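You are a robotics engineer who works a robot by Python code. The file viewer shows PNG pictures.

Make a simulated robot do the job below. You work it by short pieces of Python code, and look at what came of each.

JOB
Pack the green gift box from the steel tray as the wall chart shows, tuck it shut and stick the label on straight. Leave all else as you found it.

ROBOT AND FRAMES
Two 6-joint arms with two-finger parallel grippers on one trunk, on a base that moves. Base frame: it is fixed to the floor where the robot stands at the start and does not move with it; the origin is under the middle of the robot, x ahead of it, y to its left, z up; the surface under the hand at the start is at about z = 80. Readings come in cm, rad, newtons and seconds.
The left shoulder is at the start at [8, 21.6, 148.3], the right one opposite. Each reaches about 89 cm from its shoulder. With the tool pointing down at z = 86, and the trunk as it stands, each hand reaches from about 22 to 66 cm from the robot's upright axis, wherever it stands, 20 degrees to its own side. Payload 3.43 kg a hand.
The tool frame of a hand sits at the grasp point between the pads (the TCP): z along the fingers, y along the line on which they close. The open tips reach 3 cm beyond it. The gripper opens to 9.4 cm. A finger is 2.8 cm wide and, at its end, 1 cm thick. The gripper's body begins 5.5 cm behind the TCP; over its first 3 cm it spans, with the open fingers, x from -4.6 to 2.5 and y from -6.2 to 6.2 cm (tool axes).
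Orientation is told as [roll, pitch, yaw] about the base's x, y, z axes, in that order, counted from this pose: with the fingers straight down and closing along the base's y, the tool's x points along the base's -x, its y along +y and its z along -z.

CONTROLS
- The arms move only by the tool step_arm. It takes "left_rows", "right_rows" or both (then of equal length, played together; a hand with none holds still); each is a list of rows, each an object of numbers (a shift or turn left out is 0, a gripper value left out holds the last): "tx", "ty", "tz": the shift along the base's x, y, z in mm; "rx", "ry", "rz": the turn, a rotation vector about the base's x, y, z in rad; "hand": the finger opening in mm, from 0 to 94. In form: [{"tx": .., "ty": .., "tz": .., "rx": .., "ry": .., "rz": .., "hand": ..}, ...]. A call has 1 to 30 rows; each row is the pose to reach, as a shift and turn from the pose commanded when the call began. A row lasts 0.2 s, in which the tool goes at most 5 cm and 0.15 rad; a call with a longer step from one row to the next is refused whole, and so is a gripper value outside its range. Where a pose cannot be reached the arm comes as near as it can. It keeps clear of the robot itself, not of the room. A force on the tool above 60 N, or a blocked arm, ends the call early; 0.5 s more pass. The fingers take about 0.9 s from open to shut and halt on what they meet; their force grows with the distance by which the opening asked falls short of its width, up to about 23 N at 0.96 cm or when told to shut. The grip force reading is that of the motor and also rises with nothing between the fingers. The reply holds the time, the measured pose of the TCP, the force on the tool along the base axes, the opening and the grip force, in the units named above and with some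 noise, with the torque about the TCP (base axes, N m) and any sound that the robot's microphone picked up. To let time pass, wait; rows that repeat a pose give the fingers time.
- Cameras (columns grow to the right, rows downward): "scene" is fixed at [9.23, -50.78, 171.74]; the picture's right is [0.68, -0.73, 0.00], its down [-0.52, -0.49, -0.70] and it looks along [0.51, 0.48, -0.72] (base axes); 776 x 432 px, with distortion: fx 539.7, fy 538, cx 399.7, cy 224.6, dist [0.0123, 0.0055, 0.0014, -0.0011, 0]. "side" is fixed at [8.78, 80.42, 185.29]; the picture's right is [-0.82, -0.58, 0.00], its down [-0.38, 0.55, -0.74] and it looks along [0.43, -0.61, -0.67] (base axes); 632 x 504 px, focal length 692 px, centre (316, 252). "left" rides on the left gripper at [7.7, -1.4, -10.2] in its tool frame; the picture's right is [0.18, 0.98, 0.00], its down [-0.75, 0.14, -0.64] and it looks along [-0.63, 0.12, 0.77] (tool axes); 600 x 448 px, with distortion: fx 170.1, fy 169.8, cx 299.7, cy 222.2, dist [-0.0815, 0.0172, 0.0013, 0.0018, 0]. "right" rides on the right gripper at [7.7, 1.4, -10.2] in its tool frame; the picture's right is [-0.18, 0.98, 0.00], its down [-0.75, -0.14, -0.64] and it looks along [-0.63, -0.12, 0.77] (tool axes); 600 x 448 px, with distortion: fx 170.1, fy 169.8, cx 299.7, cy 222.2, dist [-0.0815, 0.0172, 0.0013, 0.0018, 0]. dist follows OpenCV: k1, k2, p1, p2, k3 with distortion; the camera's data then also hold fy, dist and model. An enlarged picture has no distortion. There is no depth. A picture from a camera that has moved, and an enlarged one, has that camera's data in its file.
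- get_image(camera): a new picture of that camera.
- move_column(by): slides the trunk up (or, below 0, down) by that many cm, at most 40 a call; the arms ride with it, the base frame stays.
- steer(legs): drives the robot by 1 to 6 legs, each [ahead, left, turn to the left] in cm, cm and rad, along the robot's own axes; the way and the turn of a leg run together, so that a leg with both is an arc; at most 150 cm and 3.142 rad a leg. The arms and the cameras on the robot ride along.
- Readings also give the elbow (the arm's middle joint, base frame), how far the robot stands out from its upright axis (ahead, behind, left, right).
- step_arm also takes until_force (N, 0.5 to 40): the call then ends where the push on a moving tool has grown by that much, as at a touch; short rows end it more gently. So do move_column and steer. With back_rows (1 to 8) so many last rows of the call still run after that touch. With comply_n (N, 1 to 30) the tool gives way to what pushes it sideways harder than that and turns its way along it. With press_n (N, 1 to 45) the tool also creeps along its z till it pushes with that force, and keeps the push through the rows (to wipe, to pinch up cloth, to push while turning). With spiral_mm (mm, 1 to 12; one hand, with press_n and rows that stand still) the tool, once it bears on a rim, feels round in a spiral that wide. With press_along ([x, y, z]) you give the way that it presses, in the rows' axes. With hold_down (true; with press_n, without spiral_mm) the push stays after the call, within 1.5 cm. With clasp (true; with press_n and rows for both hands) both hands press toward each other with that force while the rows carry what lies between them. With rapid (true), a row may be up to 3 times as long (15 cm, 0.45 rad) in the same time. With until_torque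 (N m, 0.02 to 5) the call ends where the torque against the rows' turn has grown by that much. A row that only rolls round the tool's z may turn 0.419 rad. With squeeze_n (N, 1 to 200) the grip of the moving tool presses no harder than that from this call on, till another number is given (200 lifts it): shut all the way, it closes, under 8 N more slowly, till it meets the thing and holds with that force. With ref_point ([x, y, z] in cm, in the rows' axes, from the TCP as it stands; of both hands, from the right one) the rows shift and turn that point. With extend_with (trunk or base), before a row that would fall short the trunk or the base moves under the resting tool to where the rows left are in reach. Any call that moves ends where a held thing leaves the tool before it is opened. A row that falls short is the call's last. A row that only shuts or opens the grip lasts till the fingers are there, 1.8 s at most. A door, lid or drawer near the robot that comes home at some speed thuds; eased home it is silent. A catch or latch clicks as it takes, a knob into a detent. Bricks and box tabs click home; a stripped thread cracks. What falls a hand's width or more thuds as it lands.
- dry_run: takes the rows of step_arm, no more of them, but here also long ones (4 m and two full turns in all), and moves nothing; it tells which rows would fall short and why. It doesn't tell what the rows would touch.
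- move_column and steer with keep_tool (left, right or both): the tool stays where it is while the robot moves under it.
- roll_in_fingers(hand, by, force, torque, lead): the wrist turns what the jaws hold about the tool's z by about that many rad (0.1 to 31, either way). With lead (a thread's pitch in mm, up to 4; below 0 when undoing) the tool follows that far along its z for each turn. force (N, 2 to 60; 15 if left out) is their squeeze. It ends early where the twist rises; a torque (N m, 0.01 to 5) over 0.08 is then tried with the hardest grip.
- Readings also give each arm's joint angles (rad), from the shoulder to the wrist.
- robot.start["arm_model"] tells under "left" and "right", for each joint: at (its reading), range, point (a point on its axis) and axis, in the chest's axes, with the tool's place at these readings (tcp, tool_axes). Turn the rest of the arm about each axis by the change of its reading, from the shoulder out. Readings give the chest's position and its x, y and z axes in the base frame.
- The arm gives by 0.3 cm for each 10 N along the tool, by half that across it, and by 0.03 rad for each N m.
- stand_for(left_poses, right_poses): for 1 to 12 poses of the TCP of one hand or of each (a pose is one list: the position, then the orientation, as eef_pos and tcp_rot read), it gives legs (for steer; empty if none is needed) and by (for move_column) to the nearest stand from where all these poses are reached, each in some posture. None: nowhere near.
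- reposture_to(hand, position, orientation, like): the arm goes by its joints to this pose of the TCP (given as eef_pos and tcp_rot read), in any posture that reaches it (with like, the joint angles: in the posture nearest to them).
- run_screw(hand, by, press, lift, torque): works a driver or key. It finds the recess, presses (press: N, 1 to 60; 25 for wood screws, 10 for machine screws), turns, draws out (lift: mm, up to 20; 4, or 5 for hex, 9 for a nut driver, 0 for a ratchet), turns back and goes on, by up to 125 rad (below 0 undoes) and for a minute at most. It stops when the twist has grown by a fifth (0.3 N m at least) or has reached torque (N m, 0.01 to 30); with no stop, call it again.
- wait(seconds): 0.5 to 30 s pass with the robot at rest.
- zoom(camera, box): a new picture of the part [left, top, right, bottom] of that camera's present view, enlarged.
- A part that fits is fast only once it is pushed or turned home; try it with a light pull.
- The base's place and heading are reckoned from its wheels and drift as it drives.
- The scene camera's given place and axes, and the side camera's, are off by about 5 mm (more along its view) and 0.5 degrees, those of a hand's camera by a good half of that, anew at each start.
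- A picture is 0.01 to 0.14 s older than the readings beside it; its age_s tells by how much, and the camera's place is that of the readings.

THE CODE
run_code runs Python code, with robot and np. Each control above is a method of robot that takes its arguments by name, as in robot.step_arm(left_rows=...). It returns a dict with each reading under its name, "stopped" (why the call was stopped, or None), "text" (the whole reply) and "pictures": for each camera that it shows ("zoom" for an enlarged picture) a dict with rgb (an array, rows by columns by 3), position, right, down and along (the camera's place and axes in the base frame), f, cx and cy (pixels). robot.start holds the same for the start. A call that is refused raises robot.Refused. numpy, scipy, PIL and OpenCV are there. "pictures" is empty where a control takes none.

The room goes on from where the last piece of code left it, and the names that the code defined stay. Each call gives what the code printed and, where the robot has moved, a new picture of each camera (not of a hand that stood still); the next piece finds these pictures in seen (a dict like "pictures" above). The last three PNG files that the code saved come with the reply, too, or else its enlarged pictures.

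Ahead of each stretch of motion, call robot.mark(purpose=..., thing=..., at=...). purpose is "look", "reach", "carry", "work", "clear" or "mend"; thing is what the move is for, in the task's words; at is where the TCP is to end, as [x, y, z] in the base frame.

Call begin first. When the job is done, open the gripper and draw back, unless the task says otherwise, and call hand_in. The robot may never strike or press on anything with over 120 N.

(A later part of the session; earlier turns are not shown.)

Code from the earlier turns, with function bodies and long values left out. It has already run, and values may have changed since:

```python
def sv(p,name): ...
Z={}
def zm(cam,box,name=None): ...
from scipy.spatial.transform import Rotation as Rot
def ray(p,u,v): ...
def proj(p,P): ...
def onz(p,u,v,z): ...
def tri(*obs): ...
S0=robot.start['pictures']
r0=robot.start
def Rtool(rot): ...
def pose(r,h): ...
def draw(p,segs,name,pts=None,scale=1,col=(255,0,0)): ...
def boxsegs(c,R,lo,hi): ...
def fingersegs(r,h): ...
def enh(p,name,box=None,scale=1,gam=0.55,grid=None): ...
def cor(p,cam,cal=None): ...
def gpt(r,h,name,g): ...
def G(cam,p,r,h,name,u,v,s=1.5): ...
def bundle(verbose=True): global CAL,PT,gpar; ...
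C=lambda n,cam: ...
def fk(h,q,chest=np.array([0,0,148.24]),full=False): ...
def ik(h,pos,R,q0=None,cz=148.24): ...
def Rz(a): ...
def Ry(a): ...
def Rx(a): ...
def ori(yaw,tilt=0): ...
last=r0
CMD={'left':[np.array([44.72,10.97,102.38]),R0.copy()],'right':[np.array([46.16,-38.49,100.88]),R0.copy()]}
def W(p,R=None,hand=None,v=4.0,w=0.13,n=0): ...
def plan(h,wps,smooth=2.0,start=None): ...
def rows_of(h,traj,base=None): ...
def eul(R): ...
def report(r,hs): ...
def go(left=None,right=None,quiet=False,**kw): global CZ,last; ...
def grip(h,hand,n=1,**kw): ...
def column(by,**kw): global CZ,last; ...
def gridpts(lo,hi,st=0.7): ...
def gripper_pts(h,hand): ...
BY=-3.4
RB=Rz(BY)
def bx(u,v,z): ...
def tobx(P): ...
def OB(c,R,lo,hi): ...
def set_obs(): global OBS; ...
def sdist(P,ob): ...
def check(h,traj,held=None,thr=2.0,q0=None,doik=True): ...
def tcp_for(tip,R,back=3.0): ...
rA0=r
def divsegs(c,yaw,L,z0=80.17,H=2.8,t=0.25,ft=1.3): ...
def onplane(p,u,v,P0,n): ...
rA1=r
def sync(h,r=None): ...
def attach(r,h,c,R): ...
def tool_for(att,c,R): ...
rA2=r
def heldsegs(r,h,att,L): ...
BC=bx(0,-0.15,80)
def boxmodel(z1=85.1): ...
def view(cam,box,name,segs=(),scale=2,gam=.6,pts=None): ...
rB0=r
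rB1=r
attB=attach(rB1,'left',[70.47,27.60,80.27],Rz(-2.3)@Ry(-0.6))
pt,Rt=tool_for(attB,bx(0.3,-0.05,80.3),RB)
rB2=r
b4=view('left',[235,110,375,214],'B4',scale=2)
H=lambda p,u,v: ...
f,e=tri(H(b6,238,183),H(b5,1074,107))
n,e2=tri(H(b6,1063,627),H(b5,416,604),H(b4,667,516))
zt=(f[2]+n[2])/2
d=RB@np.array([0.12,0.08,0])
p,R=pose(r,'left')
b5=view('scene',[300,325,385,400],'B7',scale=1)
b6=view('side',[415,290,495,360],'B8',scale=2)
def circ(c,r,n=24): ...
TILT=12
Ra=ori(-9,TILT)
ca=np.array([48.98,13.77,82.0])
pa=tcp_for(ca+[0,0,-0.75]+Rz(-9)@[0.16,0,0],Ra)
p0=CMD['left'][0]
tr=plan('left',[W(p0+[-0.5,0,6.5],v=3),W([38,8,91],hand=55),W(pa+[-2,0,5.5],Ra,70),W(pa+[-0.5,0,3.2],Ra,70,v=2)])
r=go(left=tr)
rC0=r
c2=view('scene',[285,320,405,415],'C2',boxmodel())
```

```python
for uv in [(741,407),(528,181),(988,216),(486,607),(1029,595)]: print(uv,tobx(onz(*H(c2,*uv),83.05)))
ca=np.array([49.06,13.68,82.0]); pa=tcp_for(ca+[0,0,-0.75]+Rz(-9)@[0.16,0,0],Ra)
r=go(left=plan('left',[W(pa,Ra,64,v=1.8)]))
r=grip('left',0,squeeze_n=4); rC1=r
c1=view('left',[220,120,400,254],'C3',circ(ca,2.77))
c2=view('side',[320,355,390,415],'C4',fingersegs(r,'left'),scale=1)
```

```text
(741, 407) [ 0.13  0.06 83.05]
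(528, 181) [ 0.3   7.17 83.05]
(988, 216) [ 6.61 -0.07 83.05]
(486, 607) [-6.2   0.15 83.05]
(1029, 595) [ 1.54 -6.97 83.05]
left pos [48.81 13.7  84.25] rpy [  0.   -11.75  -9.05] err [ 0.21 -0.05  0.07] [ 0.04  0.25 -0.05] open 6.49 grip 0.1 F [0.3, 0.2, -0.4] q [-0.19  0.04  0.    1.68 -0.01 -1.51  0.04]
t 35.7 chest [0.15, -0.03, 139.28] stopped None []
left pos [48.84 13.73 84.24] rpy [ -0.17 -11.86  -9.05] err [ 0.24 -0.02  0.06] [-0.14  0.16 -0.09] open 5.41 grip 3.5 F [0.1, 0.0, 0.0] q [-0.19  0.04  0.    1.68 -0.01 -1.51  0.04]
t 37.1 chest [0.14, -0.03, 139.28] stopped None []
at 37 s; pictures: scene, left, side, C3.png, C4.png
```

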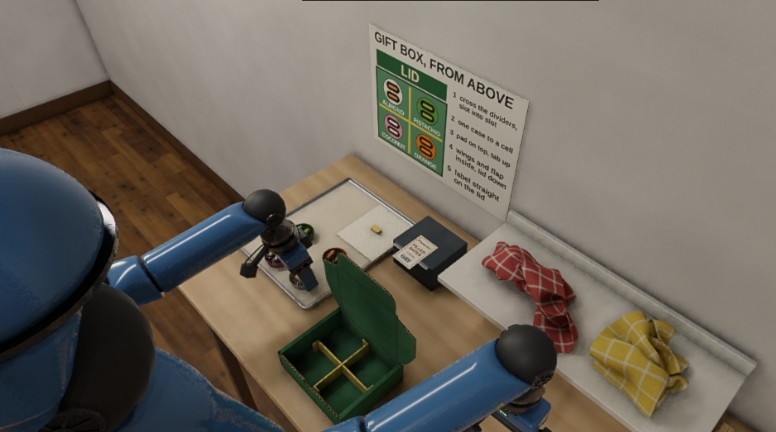

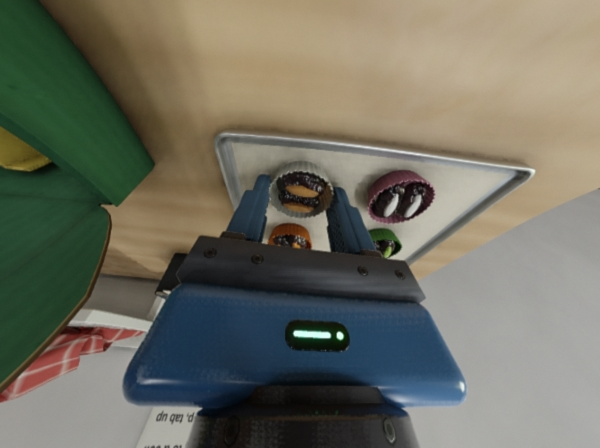

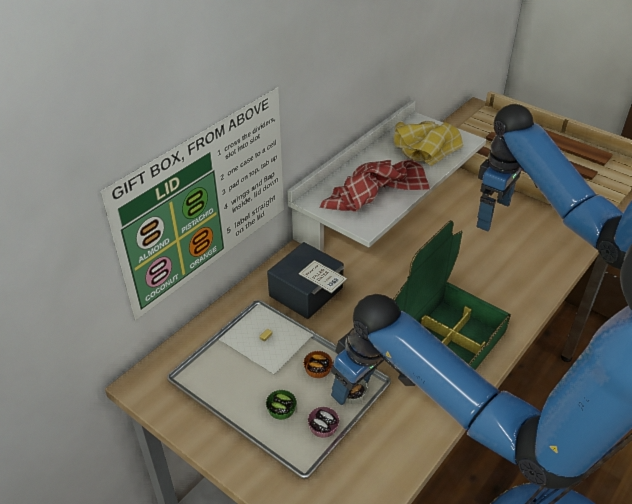

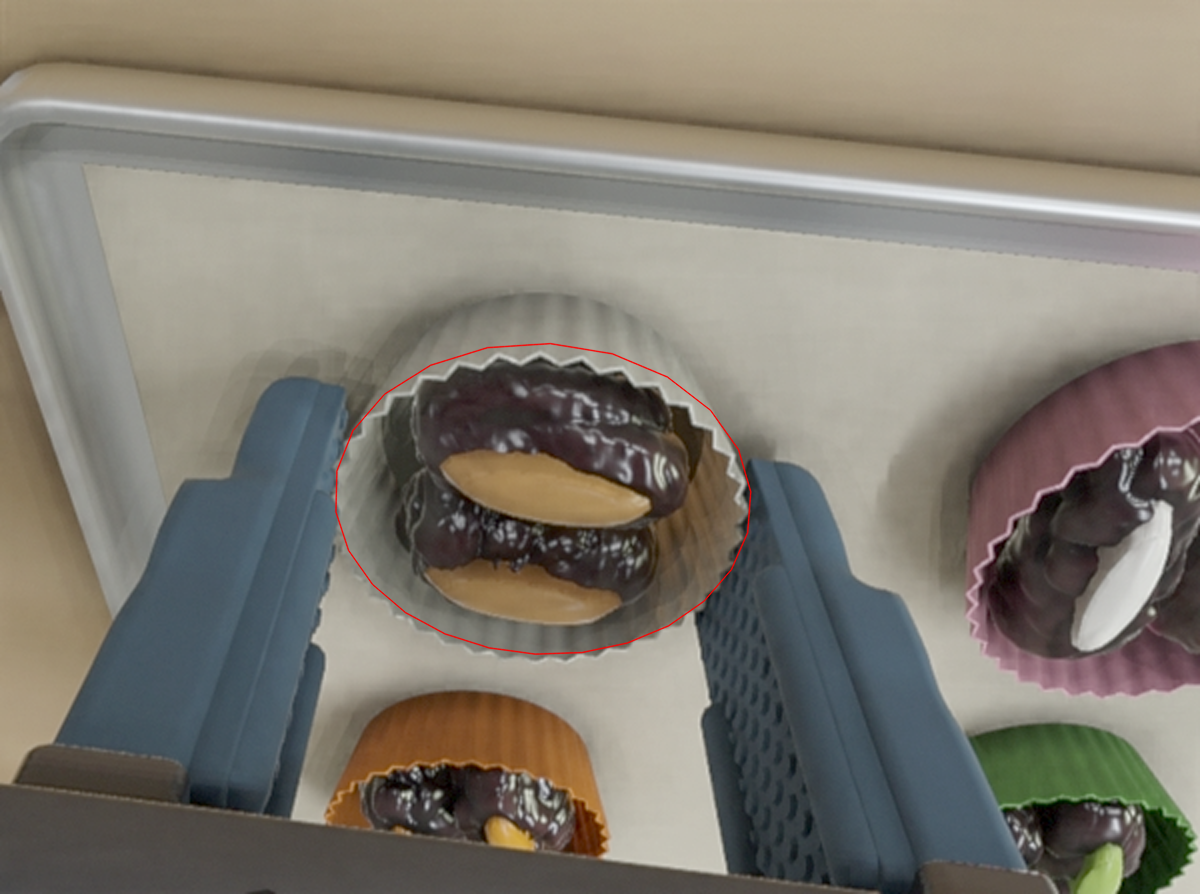

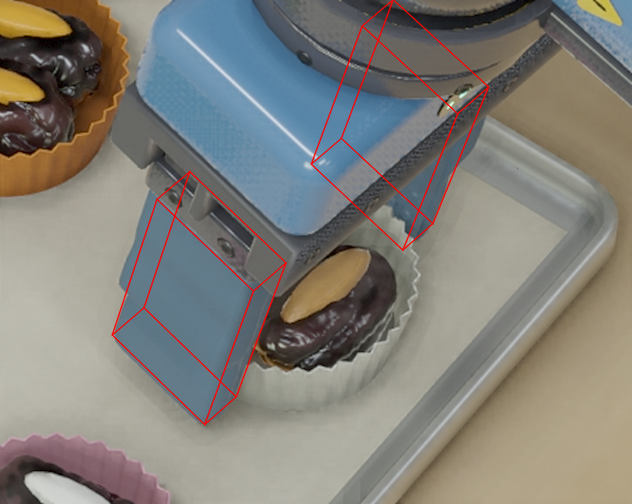

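```python
attC=attach(rC1,'left',[49.12,13.70,80.17],Rz(-9))
def cup(att): return np.array([[r*np.cos(t),r*np.sin(t),z] for z,r in[(0,2.3),(1.85,2.77),(2.5,1.5)] for t in np.linspace(0,6.28,16)])@att[1].T+att[0]
pt,Rt=tool_for(attC,bx(3.5,3.95,80.28),RB); print(pt,eul(Rt))
p0=CMD['left'][0]
tr=plan('left',[W(p0+[-0.5,0,5.5],v=2.5),W([42,10.5,90.9],Rt,v=3.5),W(pt+[-1,1,6.5],v=3.5),W(pt+[-0.2,0,5.5],v=2),W(pt+[0,0,2.1],v=1.5)])
check('left',tr,cup(attC))
robot.mark(purpose='carry',thing='almond case',at=list(map(float,pt)))
r=go(left=tr); rC2=r
p,R=pose(r,'left'); print('case',tobx(p+R@attC[0]))
c1=view('left',[200,100,420,264],'C5')
c2=view('scene',[285,300,405,400],'C6',scale=1)
c3=view('side',[385,280,480,370],'C7',scale=1)
```

```text
[43.22 -4.71 84.35] [ -0.17 -11.86  -3.45]
14 rows; close: {('fing', 'table'): (np.float64(1.41), 0), ('held', 'table'): (np.float64(0.55), 0), ('body', 'lid'): (np.float64(0.3), 13), ('body', 'wings'): (np.float64(0.3), 13), ('held', 'wallL'): (np.float64(1.39), 13), ('held', 'lid'): (np.float64(0.63), 13), ('held', 'wings'): (np.float64(0.71), 11), ('fing', 'lid'): (np.float64(1.69), 13), ('fing', 'wings'): (np.float64(1.77), 11)} ik 0.0 maxdq 0.1 [-0.7   0.14  0.    1.63 -0.12 -1.6   0.62]
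left pos [43.33 -4.53 86.4 ] rpy [ -0.29 -12.03  -3.55] err [ 0.11  0.18 -0.05] [-0.12 -0.16 -0.12] open 5.4 grip 3.2 F [0.7, -0.3, 0.1] q [-0.69  0.13  0.    1.63 -0.12 -1.59  0.62]
t 40.4 chest [0.15, -0.03, 139.28] stopped None []
case [ 3.61  4.13 82.33]
at 40 s; pictures: scene, left, side, C5.png, C6.png, C7.png
```

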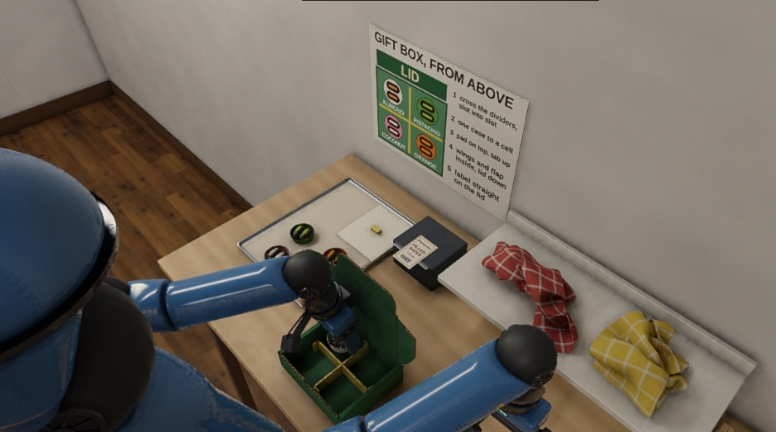

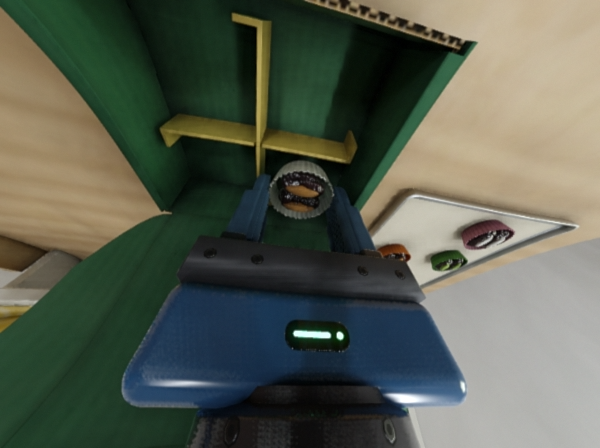

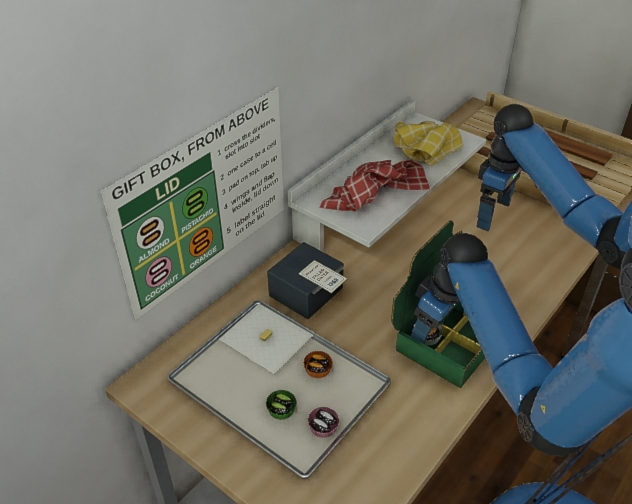

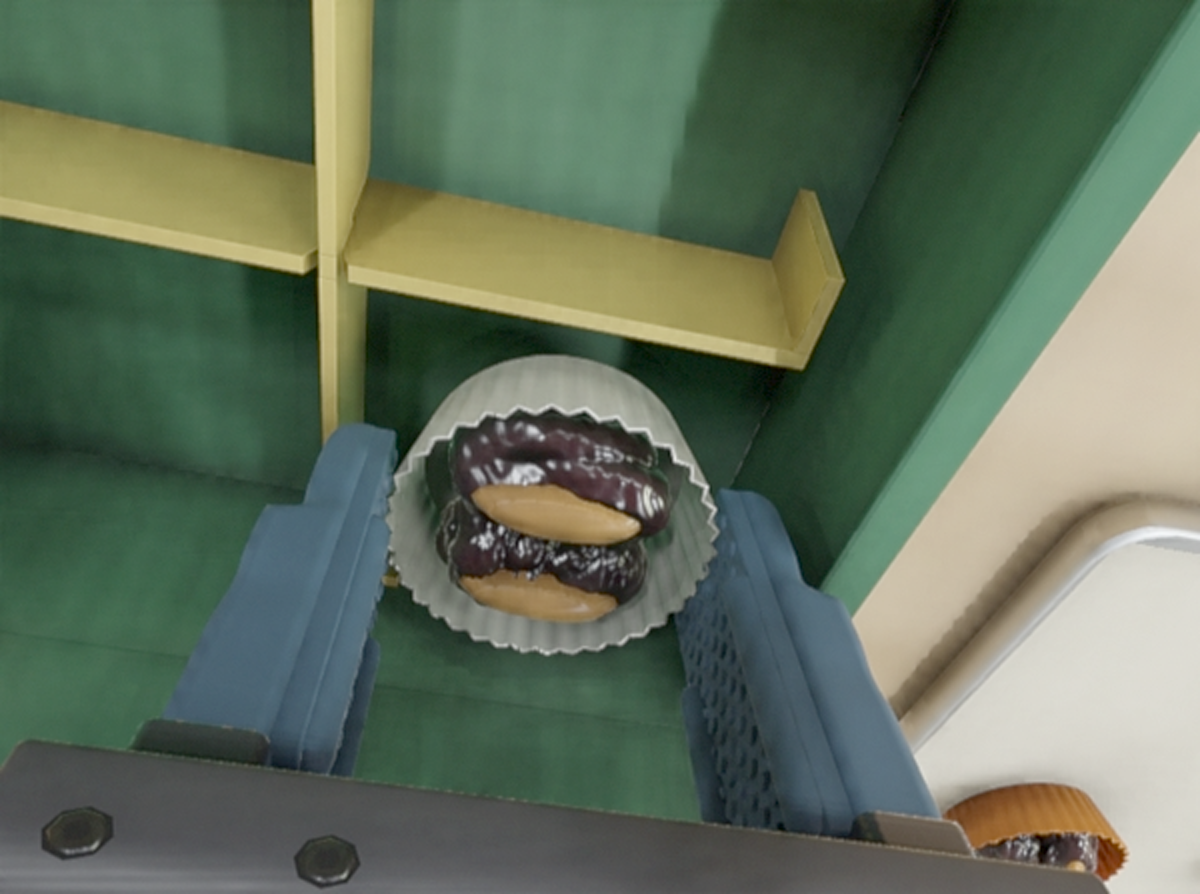

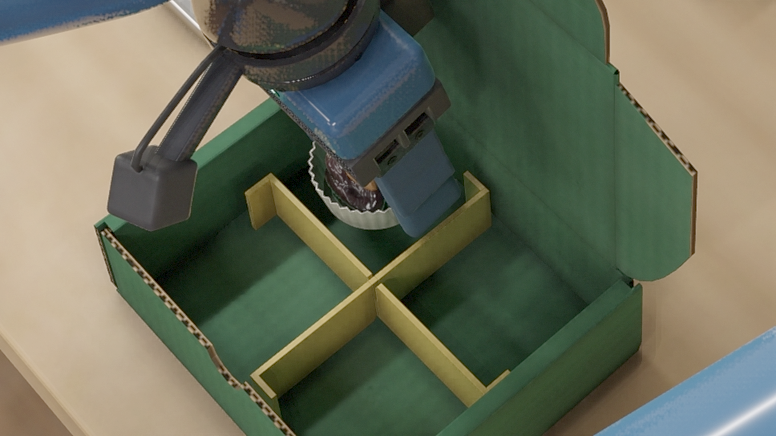

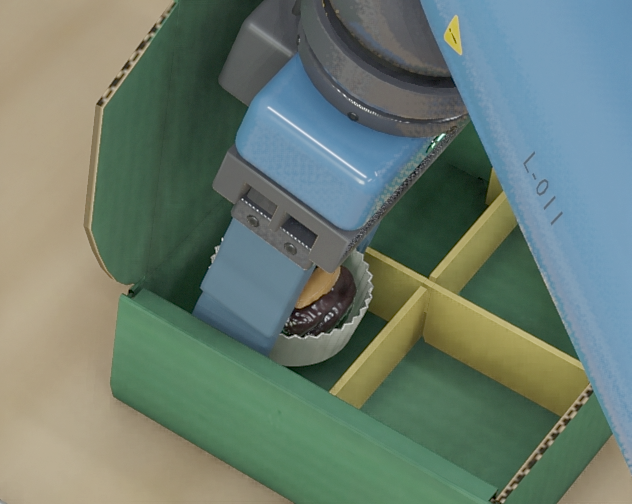

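```python
p,R=pose(r,'left')
def totool(P): return R.T@(P-p)
print('B top +y edge',[totool(onz(*H(c1,*uv),83.05)) for uv in[(337,430),(336,255),(333,10)]],[tobx(onz(*H(c1,*uv),83.05)) for uv in[(337,430),(336,255),(333,10)]])
print('wall inner top',[totool(onz(*H(c1,*uv),85.1)) for uv in[(822,588),(1000,315),(1185,20)]],[tobx(onz(*H(c1,*uv),85.1)) for uv in[(822,588),(1000,315),(1185,20)]])
print('wall outer top',[tobx(onz(*H(c1,*uv),85.1)) for uv in[(853,617),(1198,135)]])
print('wall floor',[tobx(onz(*H(c1,*uv),80.28)) for uv in[(735,482),(903,120)]])
for uv in[(396,435),(335,432),(305,503),(267,507),(720,490),(773,503),(808,588),(838,598)]: print(uv,totool(onplane(*H(c1,*uv),p+R@[1.35,0,0],R[:,0])))
```

```text
B top +y edge [array([ 1.16, -3.99,  3.2 ]), array([ 4.06, -4.  ,  2.58]), array([ 6.83, -4.02,  1.99])] [array([ 2.84,  0.11, 83.05]), array([-0.13,  0.12, 83.05]), array([-2.96,  0.11, 83.05])]
wall inner top [array([0.95, 4.05, 1.11]), array([5.59, 4.08, 0.12]), array([ 8.43,  4.03, -0.49])] [array([ 2.63,  8.17, 85.1 ]), array([-2.11,  8.21, 85.1 ]), array([-5.01,  8.17, 85.1 ])]
wall outer top [array([ 3.16,  8.96, 85.1 ]), array([-4.21,  8.99, 85.1 ])]
wall floor [array([ 4.57,  7.9 , 80.28]), array([-2.4 ,  7.93, 80.28])]
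(396, 435) [ 1.35 -3.01  3.01]
(335, 432) [ 1.35 -3.95  2.74]
(305, 503) [ 1.35 -3.95  0.45]
(267, 507) [ 1.35 -4.4   0.19]
(720, 490) [1.35 2.54 3.09]
(773, 503) [1.35 3.47 2.95]
(808, 588) [1.35 3.48 0.39]
(838, 598) [1.35 3.92 0.25]
at 40 s; pictures: none, as the robot has not moved
```

```python
p0=CMD['left'][0]
tr=plan('left',[W(p0+[-0.08,0.02,-2.0],v=0.5)],smooth=1)
r=go(left=tr+tr[-1:],until_force=3); rC3=r
p,R=pose(r,'left'); print('case',tobx(p+R@attC[0]))
c1=view('left',[200,100,420,264],'C8')
c2=view('scene',[285,300,405,400],'C9',boxmodel(),scale=1)
```

```text
left pos [43.27 -4.67 84.41] rpy [ -0.29 -12.03  -3.55] err [ 0.13  0.02 -0.04] [-0.12 -0.16 -0.12] open 5.4 grip 3.3 F [-0.6, -0.9, 0.2] q [-0.7   0.13  0.    1.57 -0.12 -1.53  0.63]
t 41.9 chest [0.14, -0.03, 139.28] stopped None []
case [ 3.56  3.99 80.34]
at 42 s; pictures: scene, left, side, C8.png, C9.png
```

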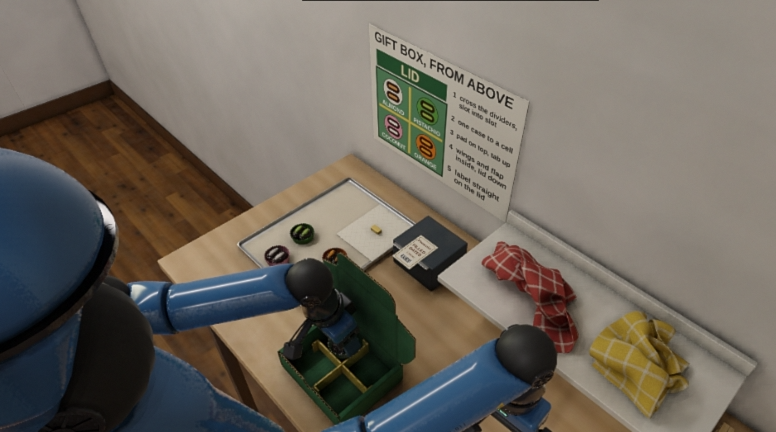

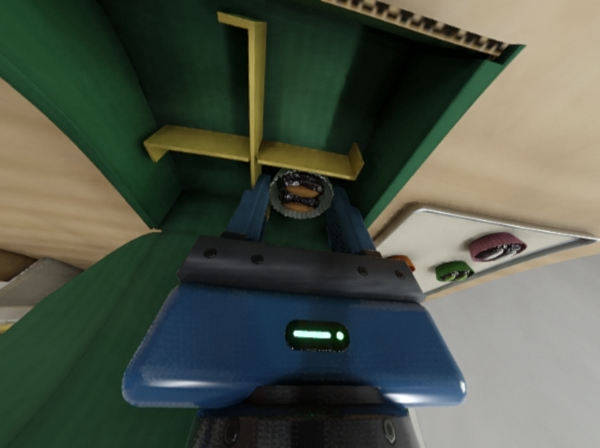

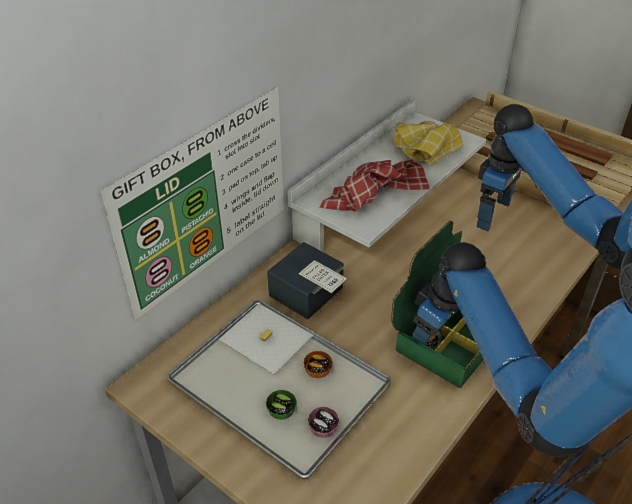

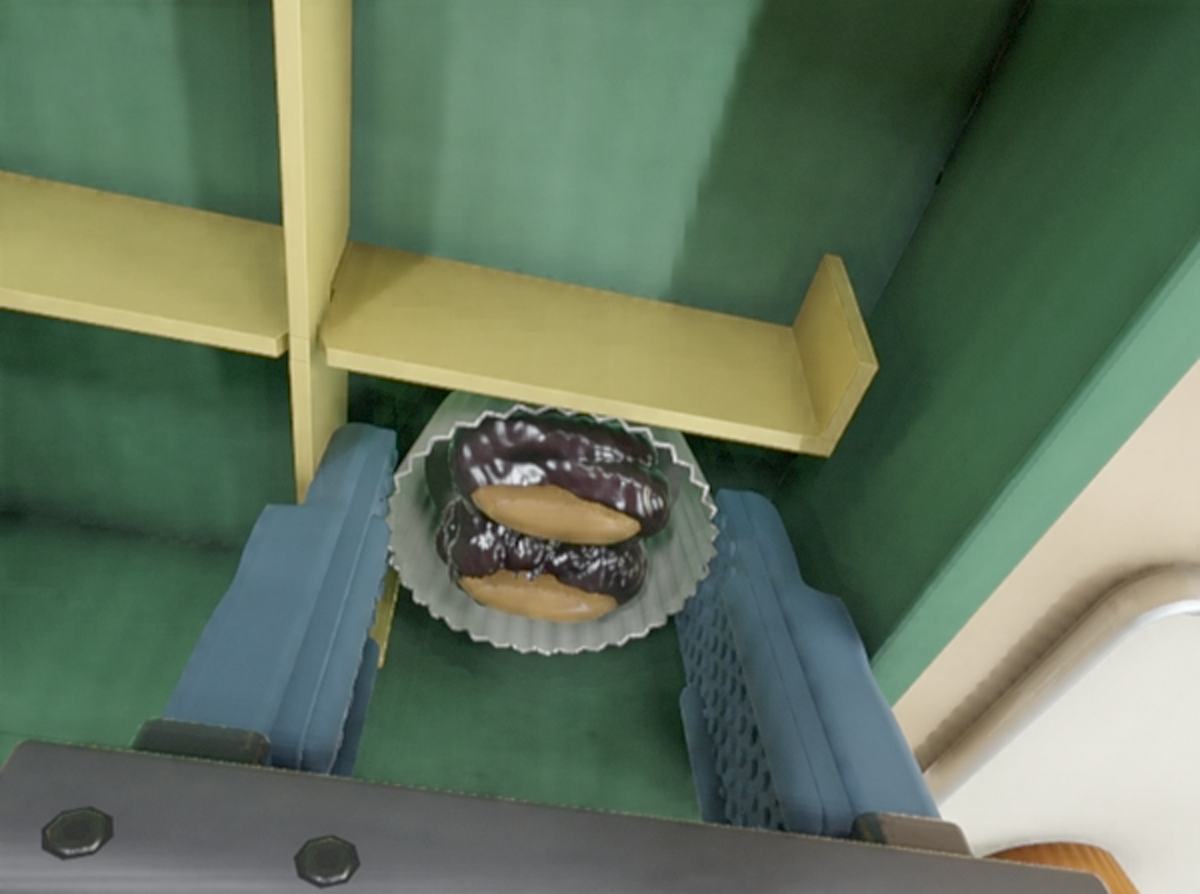

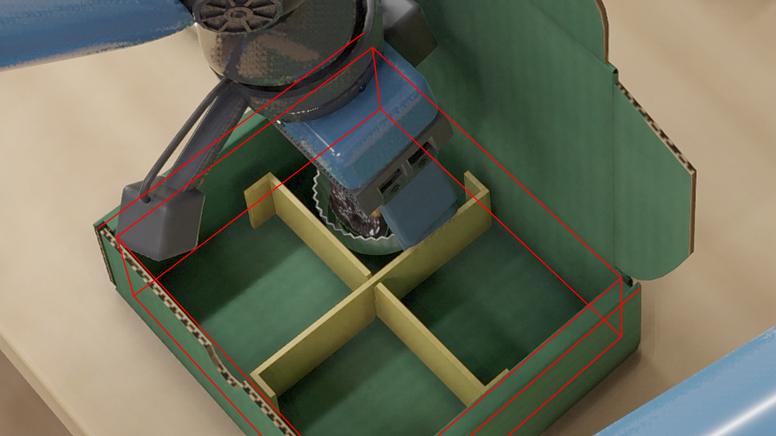

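```python
def release_case(name):
    robot.mark(purpose='clear',thing=name,at=list(map(float,CMD['left'][0]+[0,0,6])))
    return grip('left',57.5,n=1)
def reach_case(name,c,yaw,via):
    Rc=ori(yaw,TILT); pc=tcp_for(np.array(c)+[0,0,-0.75]+Rz(yaw)@[0.1,0,0],Rc)
    robot.mark(purpose='reach',thing=name,at=list(map(float,pc)))
    p0=CMD['left'][0]
    tr=plan('left',[W(p0+[0,0,2.2],v=1.5),W(p0+[-0.6,0,6.0],v=3)]+via+[W(pc+[0,0,4.5],Rc,70),W(pc,Rc,68,v=1.8)])
    return tr,pc,Rc
r=release_case('almond case')
cp=[57.62,23.62,82.0]
tr,pc,Rc=reach_case('pistachio case',cp,-75,[W([41.5,10.5,90.6],ori(-25,TILT),64)])
check('left',tr)
r=go(left=tr)
c1=view('left',[220,120,400,254],'C3',circ(cp,2.77),scale=1)
c2=view('scene',[285,300,405,400],'C9',boxmodel(),scale=2)
```

```text
left pos [43.23 -4.71 84.31] rpy [ -0.29 -12.03  -3.55] err [ 0.09 -0.02 -0.14] [-0.12 -0.16 -0.12] open 5.7 grip 0.0 F [-0.3, -0.4, -0.5] q [-0.7   0.13  0.    1.57 -0.12 -1.53  0.63]
t 42.6 chest [0.14, -0.03, 139.28] stopped None []
18 rows; close: {('fing', 'lid'): (np.float64(1.77), 0), ('fing', 'wallL'): (np.float64(-0.18), 0), ('fing', 'table'): (np.float64(0.81), 17), ('body', 'lid'): (np.float64(0.39), 0), ('body', 'wings'): (np.float64(0.39), 0)} ik 0.0 maxdq 0.21 [ 0.14  0.38  0.    1.21  0.21 -1.57 -1.44]
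left pos [57.61 24.11 84.31] rpy [ -0.11 -12.26 -75.  ] err [ 0.13 -0.02  0.13] [-0.28  0.04 -0.02] open 6.78 grip 0.1 F [0.2, -0.5, -0.4] q [ 0.14  0.39  0.    1.21  0.21 -1.57 -1.45]
t 46.7 chest [0.15, -0.03, 139.28] stopped None []
at 47 s; pictures: scene, left, side, C3.png, C9.png
```

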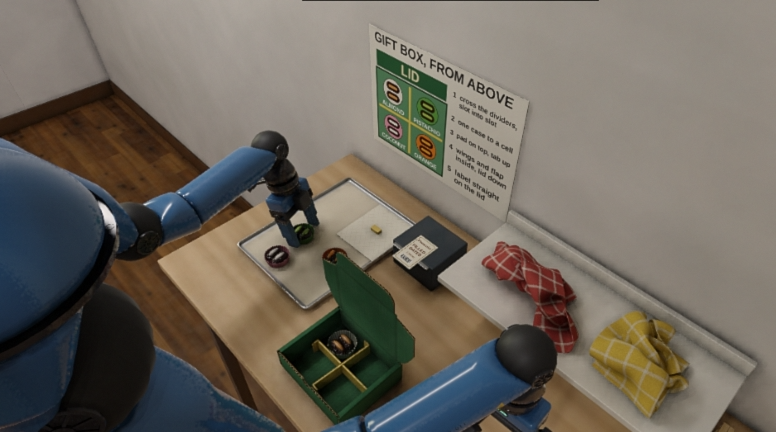

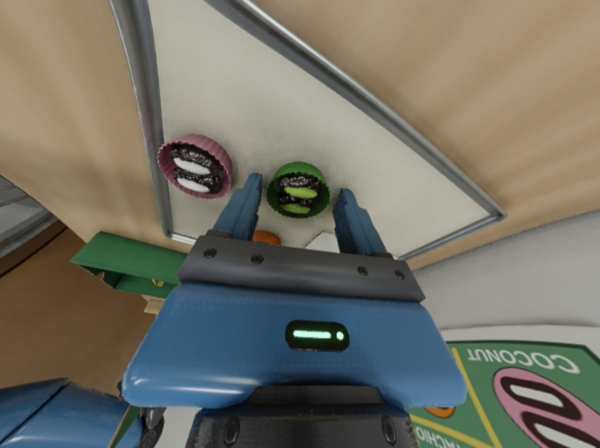

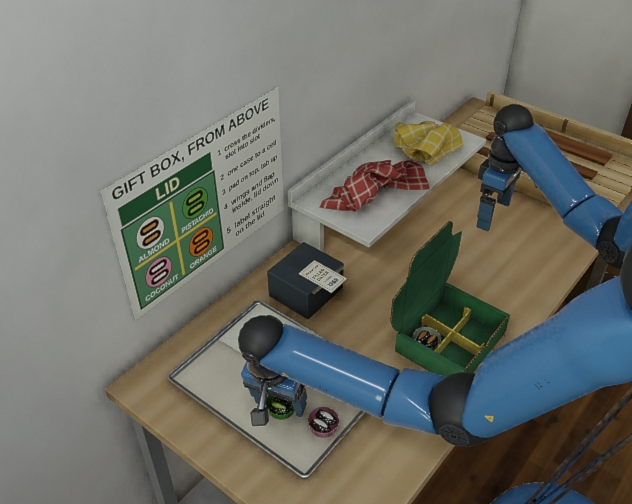

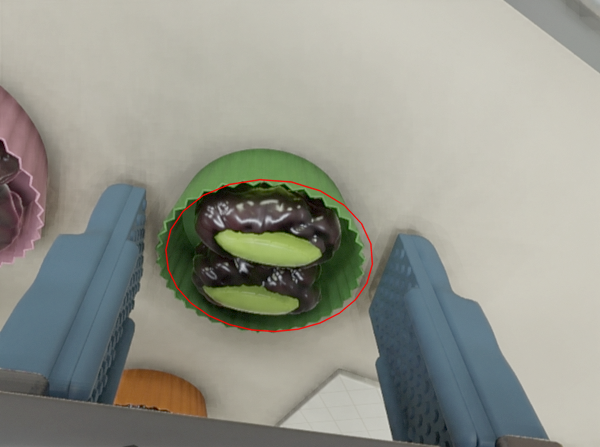

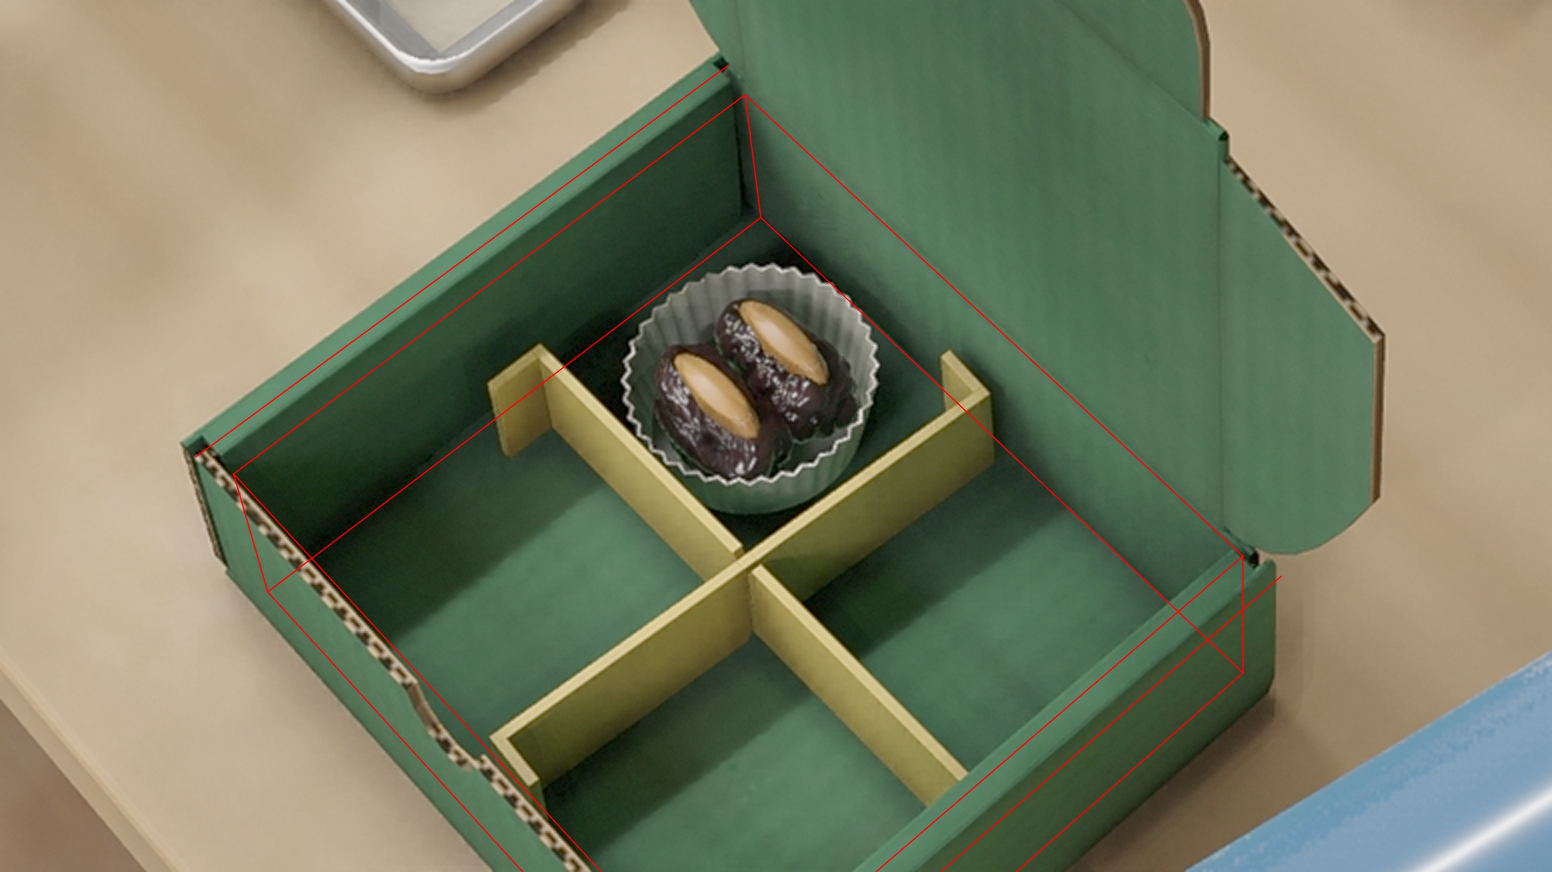

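```python
BOXC={k:tobx(np.array(v+[85.08])) for k,v in dict(FLo=[33.12,1.03],FRo=[32.01,-16.91],BRo=[46.52,-17.72],BLo=[47.5,0.09]).items()}
def fitbox(q,obs,sc=2):
    global BC,BY,RB
    A=np.array([BOXC[k][:2] for k in obs]); B=np.array([onz(q,u/sc,v/sc,85.08)[:2] for u,v in obs.values()])
    a,b=A-A.mean(0),B-B.mean(0); th=np.arctan2((a[:,0]*b[:,1]-a[:,1]*b[:,0]).sum(),(a*b).sum())
    BY=np.degrees(th); RB=Rz(BY); t=B.mean(0)-RB[:2,:2]@A.mean(0); BC=np.array([t[0],t[1],80.]); set_obs()
    print('box',BC,BY,'res',np.linalg.norm(A@RB[:2,:2].T+t-B,axis=1))
print(BC,BY)
fitbox(c2,dict(FLo=(181,443),BLo=(718,57),BRo=(1276,566)))
for uv in [(746,560),(539,344),(990,394),(490,739),(964,774)]: print(uv,tobx(onz(*H(c2,*uv),83.05)))
print('almond',tobx(onz(*H(c2,751,374),82.15)))
r=grip('left',0,squeeze_n=4); rC1=r
c1=view('left',[220,120,400,254],'C3',circ(cp,2.77),scale=1)
```

```text
[39.77 -8.45 80.  ] -3.4
box [39.76 -8.22 80.  ] -3.4680746611328344 res [0.04 0.02 0.04]
(746, 560) [ 0.21 -0.19 83.05]
(539, 344) [ 0.32  7.02 83.05]
(990, 394) [ 6.58 -0.75 83.05]
(490, 739) [-6.18  0.27 83.05]
(964, 774) [ 0.29 -7.02 83.05]
almond [ 3.49  3.71 82.15]
left pos [57.64 24.15 84.3 ] rpy [ -0.23 -12.26 -74.89] err [0.16 0.02 0.12] [-0.31  0.15  0.07] open 5.41 grip 5.2 F [-0.5, 0.4, 1.2] q [ 0.14  0.39  0.    1.21  0.21 -1.57 -1.45]
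t 48.4 chest [0.14, -0.03, 139.28] stopped None []
at 48 s; pictures: scene, left, side, C3.png
```

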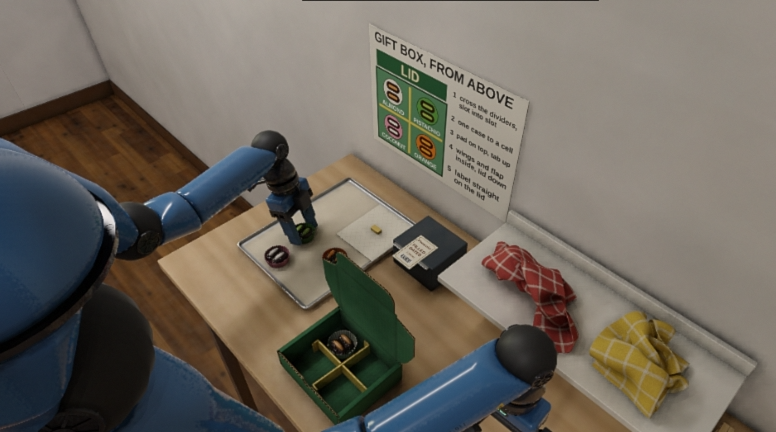

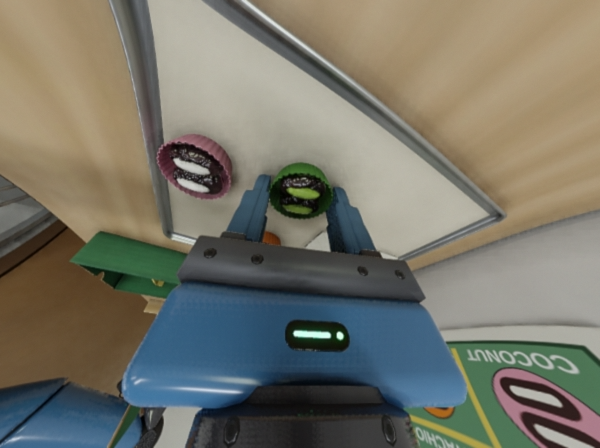

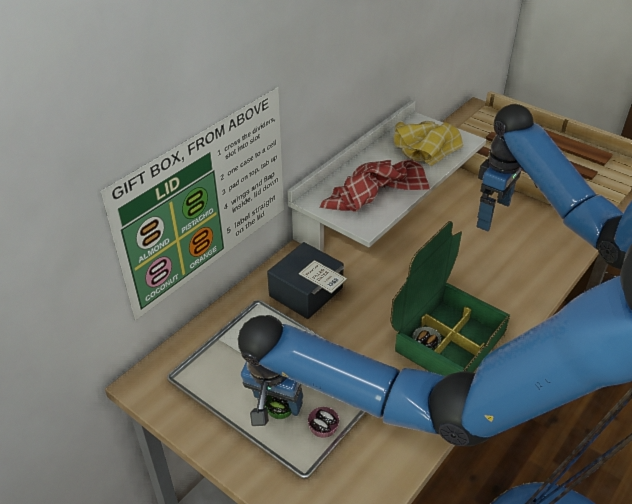

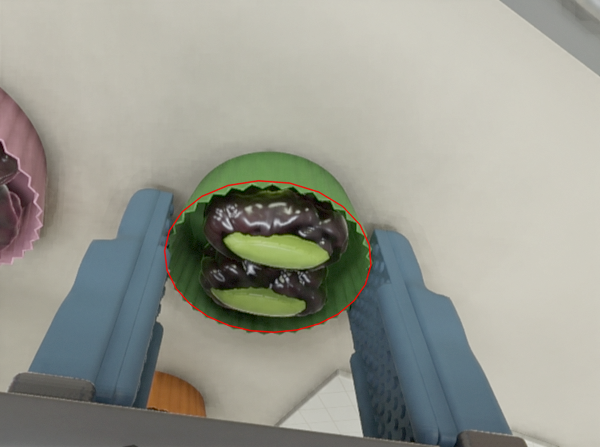

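```python
for n,rr in [('fL_left',r0),('A1',rA0),('A2',rA1),('A3',rA2),('B1',rB0),('B2',rB1),('B4',rB2),('C1',rC0),('C5',rC2),('C8',rC3),('C3',rC1)]:
    q=Z[n]; p,R=pose(rr,'left'); M=np.stack([q['right'],q['down'],q['along']],1)
    print(n,R.T@(q['position']-p),np.degrees(Rot.from_matrix(R.T@M).as_euler('xyz')),q['position'])
for i in range(3): print(robot.get_image(camera='left')['pictures']['left']['position'])
```

```text
fL_left [  7.7   -1.43 -10.31] [-40.04   0.14  79.42] [ 37.03   9.54 112.61]
A1 [  7.6   -1.56 -10.28] [-40.01   0.04  79.35] [56.99 19.54 96.09]
A2 [  7.59  -1.34 -10.2 ] [-39.95  -0.02  79.49] [58.21 19.74 91.28]
A3 [  7.7   -1.37 -10.16] [-40.02   0.03  79.27] [39.35  3.79 97.1 ]
B1 [  7.73  -1.43 -10.17] [-39.96  -0.    79.36] [55.81 26.64 95.42]
B2 [  7.56  -1.44 -10.19] [-39.96   0.06  79.37] [56.78 26.65 91.48]
B4 [  7.74  -1.41 -10.16] [-39.87   0.13  79.48] [26.25 -9.2  94.9 ]
C1 [  7.61  -1.47 -10.15] [-39.97  -0.    79.42] [38.43 13.89 95.8 ]
C5 [  7.81  -1.69 -10.29] [-40.02   0.01  79.31] [33.46 -5.56 94.84]
C8 [  7.69  -1.53 -10.22] [-40.07   0.01  79.34] [33.54 -5.55 92.81]
C3 [  7.64  -1.55 -10.11] [-39.95  -0.06  79.4 ] [53.68 33.04 92.56]
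[53.68 33.04 92.56]
[53.68 33.04 92.56]
[53.68 33.04 92.56]
at 48 s; pictures: none, as the robot has not moved
```

```python
MCT={'left':(np.array([7.68,-1.42,-10.2]),Rot.from_euler('xyz',[-40.0,0.0,79.37],degrees=True).as_matrix())}
q=S0['right']; p,R=pose(r0,'right'); M=np.stack([q['right'],q['down'],q['along']],1); print(R.T@(q['position']-p),np.degrees(Rot.from_matrix(R.T@M).as_euler('xyz')))
MCT['right']=(np.array([7.68,1.42,-10.2]),Rot.from_euler('xyz',[-40.0,0.0,180-79.37],degrees=True).as_matrix())
def tpose(h,q=None):
    q=q or robot.get_image(camera=h)['pictures'][h]
    M=np.stack([q['right'],q['down'],q['along']],1); U,_,Vt=np.linalg.svd(M); M=U@Vt
    R=M@MCT[h][1].T; return q['position']-R@MCT[h][0],R
def attach2(h,c,R):
    p,Rt=tpose(h); return (Rt.T@(np.array(c)-p),Rt.T@R)
print(tpose('left')[0],eul(tpose('left')[1]),tpose('right')[0],eul(tpose('right')[1]))
attC=attach2('left',[57.65,23.56,80.17],Rz(-75)); print(attC[0]); attC[0][1]=0
pt,Rt=tool_for(attC,bx(3.55,-4.25,80.28),RB); print(pt,eul(Rt))
p0=CMD['left'][0]
tr=plan('left',[W(p0+[-0.5,0,5.5],v=2.5),W([41.5,11,90.9],ori(-22,TILT),v=3.5),W([41.3,-2,90.9],Rt,v=3.5),W(pt+[-0.8,0.6,6.3],v=3.5),W(pt+[-0.2,0,5.3],v=2),W(pt+[0,0,2.3],v=1.5)])
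check('left',tr,cup(attC))
robot.mark(purpose='carry',thing='pistachio case',at=list(map(float,pt)))
r=go(left=tr)
p,R=tpose('left'); print('case',tobx(p+R@attC[0]))
c1=view('left',[200,100,420,264],'C5')
```

```text
[  7.83   1.25 -10.13] [-39.85   0.09 100.61]
[57.52 24.06 84.21] [ -0.29 -12.22 -74.92] [ 46.   -38.55  91.7 ] [0.03 0.12 0.14]
[0.35 0.02 4.06]
[ 42.53 -12.62  84.32] [ -0.29 -12.22  -3.39]
21 rows; close: {('fing', 'table'): (np.float64(1.44), 0), ('held', 'table'): (np.float64(0.61), 0), ('held', 'wallL'): (np.float64(1.75), 13), ('body', 'lid'): (np.float64(0.54), 20), ('body', 'wings'): (np.float64(0.54), 20), ('held', 'lid'): (np.float64(0.58), 20), ('held', 'wings'): (np.float64(0.64), 19), ('held', 'wallR'): (np.float64(1.09), 19), ('fing', 'lid'): (np.float64(1.87), 20), ('fing', 'wings'): (np.float64(1.96), 18)} ik 0.0 maxdq 0.2 [-0.84  0.28  0.    1.45 -0.15 -1.57  0.77]
left pos [ 42.65 -12.64  86.7 ] rpy [ -0.57 -12.38  -3.09] err [ 0.12 -0.02  0.08] [-0.29 -0.14  0.23] open 5.41 grip 4.6 F [-0.1, -0.5, -0.4] q [-0.84  0.28  0.    1.45 -0.14 -1.56  0.77]
t 53.1 chest [0.14, -0.04, 139.28] stopped None []
case [ 3.71 -4.35 82.6 ]
at 53 s; pictures: scene, left, side, C5.png
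```

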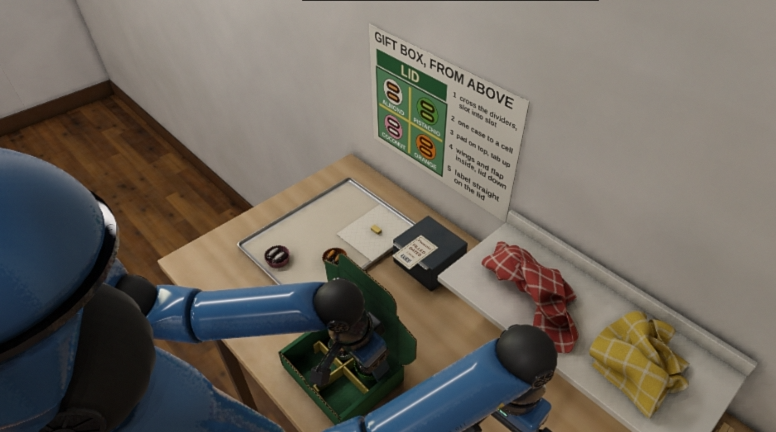

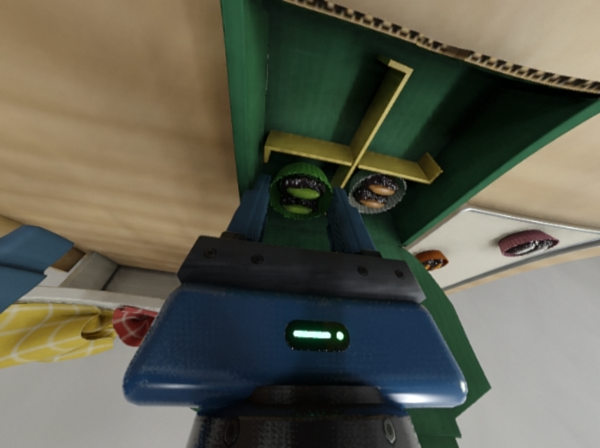

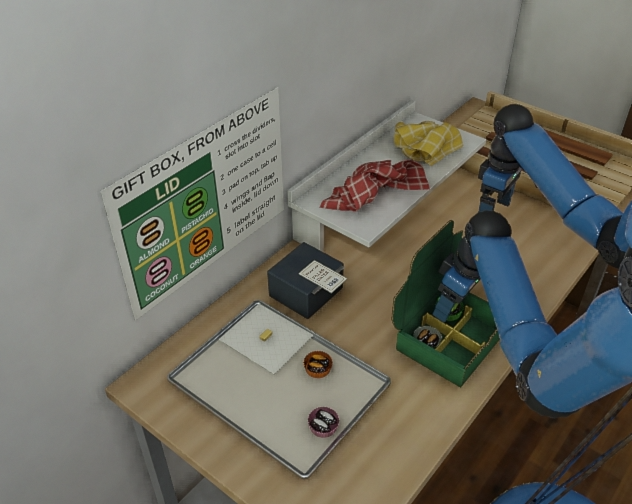

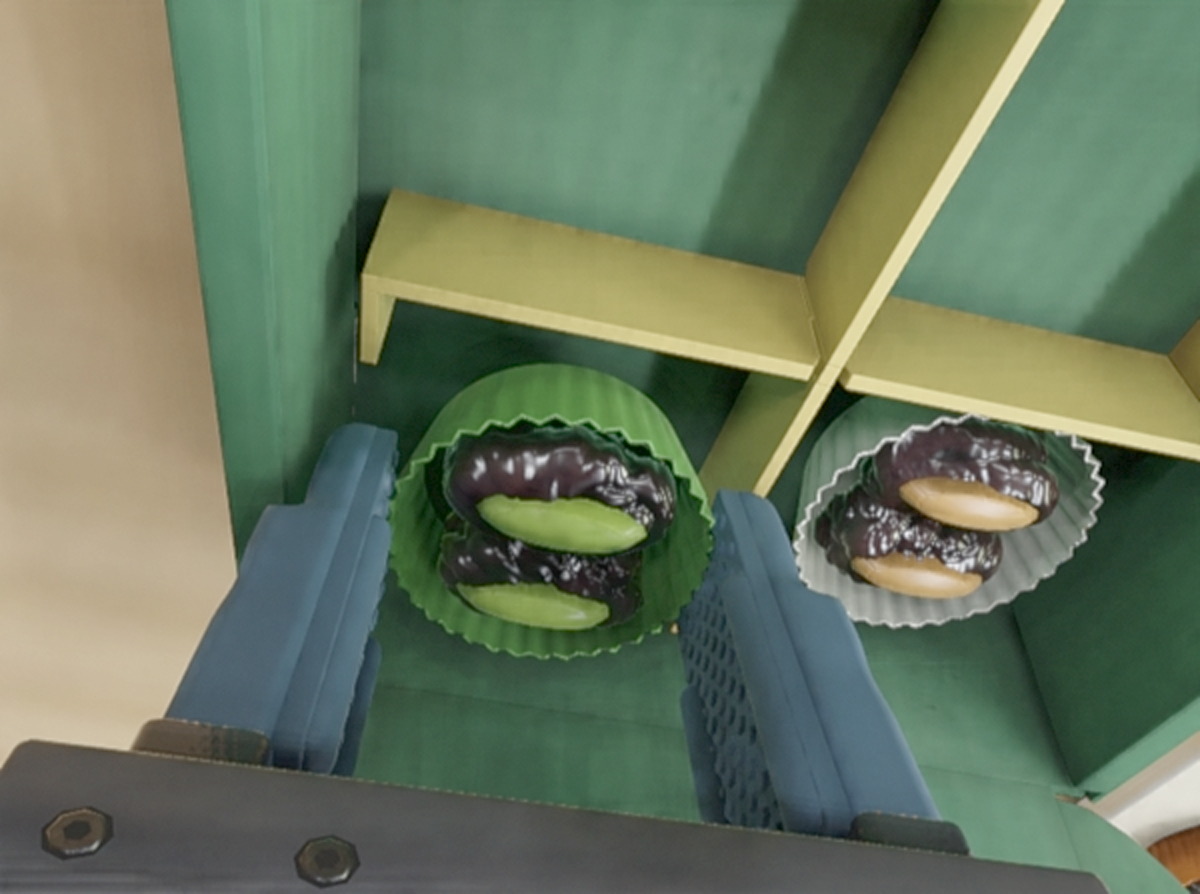

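```python
p,R=tpose('left')
print('B top -y edge',[totool(onz(*H(c1,*uv),83.05)) for uv in[(753,490),(826,362),(1035,5)]],[tobx(onz(*H(c1,*uv),83.05)) for uv in[(753,490),(826,362),(1035,5)]])
print('wall inner top',[totool(onz(*H(c1,*uv),85.05)) for uv in[(283,490),(270,250),(258,10)]],[tobx(onz(*H(c1,*uv),85.05)) for uv in[(283,490),(270,250),(258,10)]])
print('wall outer top',[tobx(onz(*H(c1,*uv),85.05)) for uv in[(236,560),(165,5)]])
print('wall floor',[tobx(onz(*H(c1,*uv),80.28)) for uv in[(355,380),(358,20)]])
print('foot',tobx(onz(*H(c1,376,365),83.05)))
for uv in[(396,435),(335,432),(305,503),(267,507),(720,490),(773,503),(808,588),(838,598)]: print(uv,totool(onplane(*H(c1,*uv),p+R@[1.35,0,0],R[:,0])))
print(tobx(p+R@[1.4,-3.65,3]),tobx(p+R@[-1.4,3.65,3]))
```

```text
B top -y edge [array([1.23, 3.43, 3.38]), array([3.75, 3.58, 2.82]), array([8.22, 3.91, 1.84])] [array([ 2.7 , -0.92, 83.05]), array([ 0.11, -0.77, 83.05]), array([-4.47, -0.46, 83.05])]
wall inner top [array([ 0.81, -4.2 ,  1.48]), array([ 4.43, -4.15,  0.69]), array([ 6.73, -4.11,  0.18])] [array([ 2.71, -8.54, 85.05]), array([-0.99, -8.5 , 85.05]), array([-3.35, -8.46, 85.05])]
wall outer top [array([ 4.43, -9.39, 85.05]), array([-3.21, -9.34, 85.05])]
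wall floor [array([ 3.97, -8.31, 80.28]), array([-1.97, -8.34, 80.28])]
foot [ 1.64 -7.51 83.05]
(396, 435) [ 1.35 -2.73  2.83]
(335, 432) [ 1.35 -3.65  2.57]
(305, 503) [ 1.35 -3.64  0.33]
(267, 507) [ 1.35 -4.09  0.07]
(720, 490) [1.35 2.71 2.9 ]
(773, 503) [1.35 3.63 2.76]
(808, 588) [1.35 3.63 0.26]
(838, 598) [1.35 4.06 0.12]
[ 2.46 -8.   83.44] [ 5.18 -0.69 83.98]
at 53 s; pictures: none, as the robot has not moved
```

```python
c2=view('scene',[265,290,435,432],'C9',boxmodel()+fingersegs(last,'left'),scale=2)
c3=view('side',[380,240,520,390],'C7',boxmodel()+fingersegs(last,'left'),scale=2)
```

```text
at 53 s; pictures: C9.png, C7.png
```

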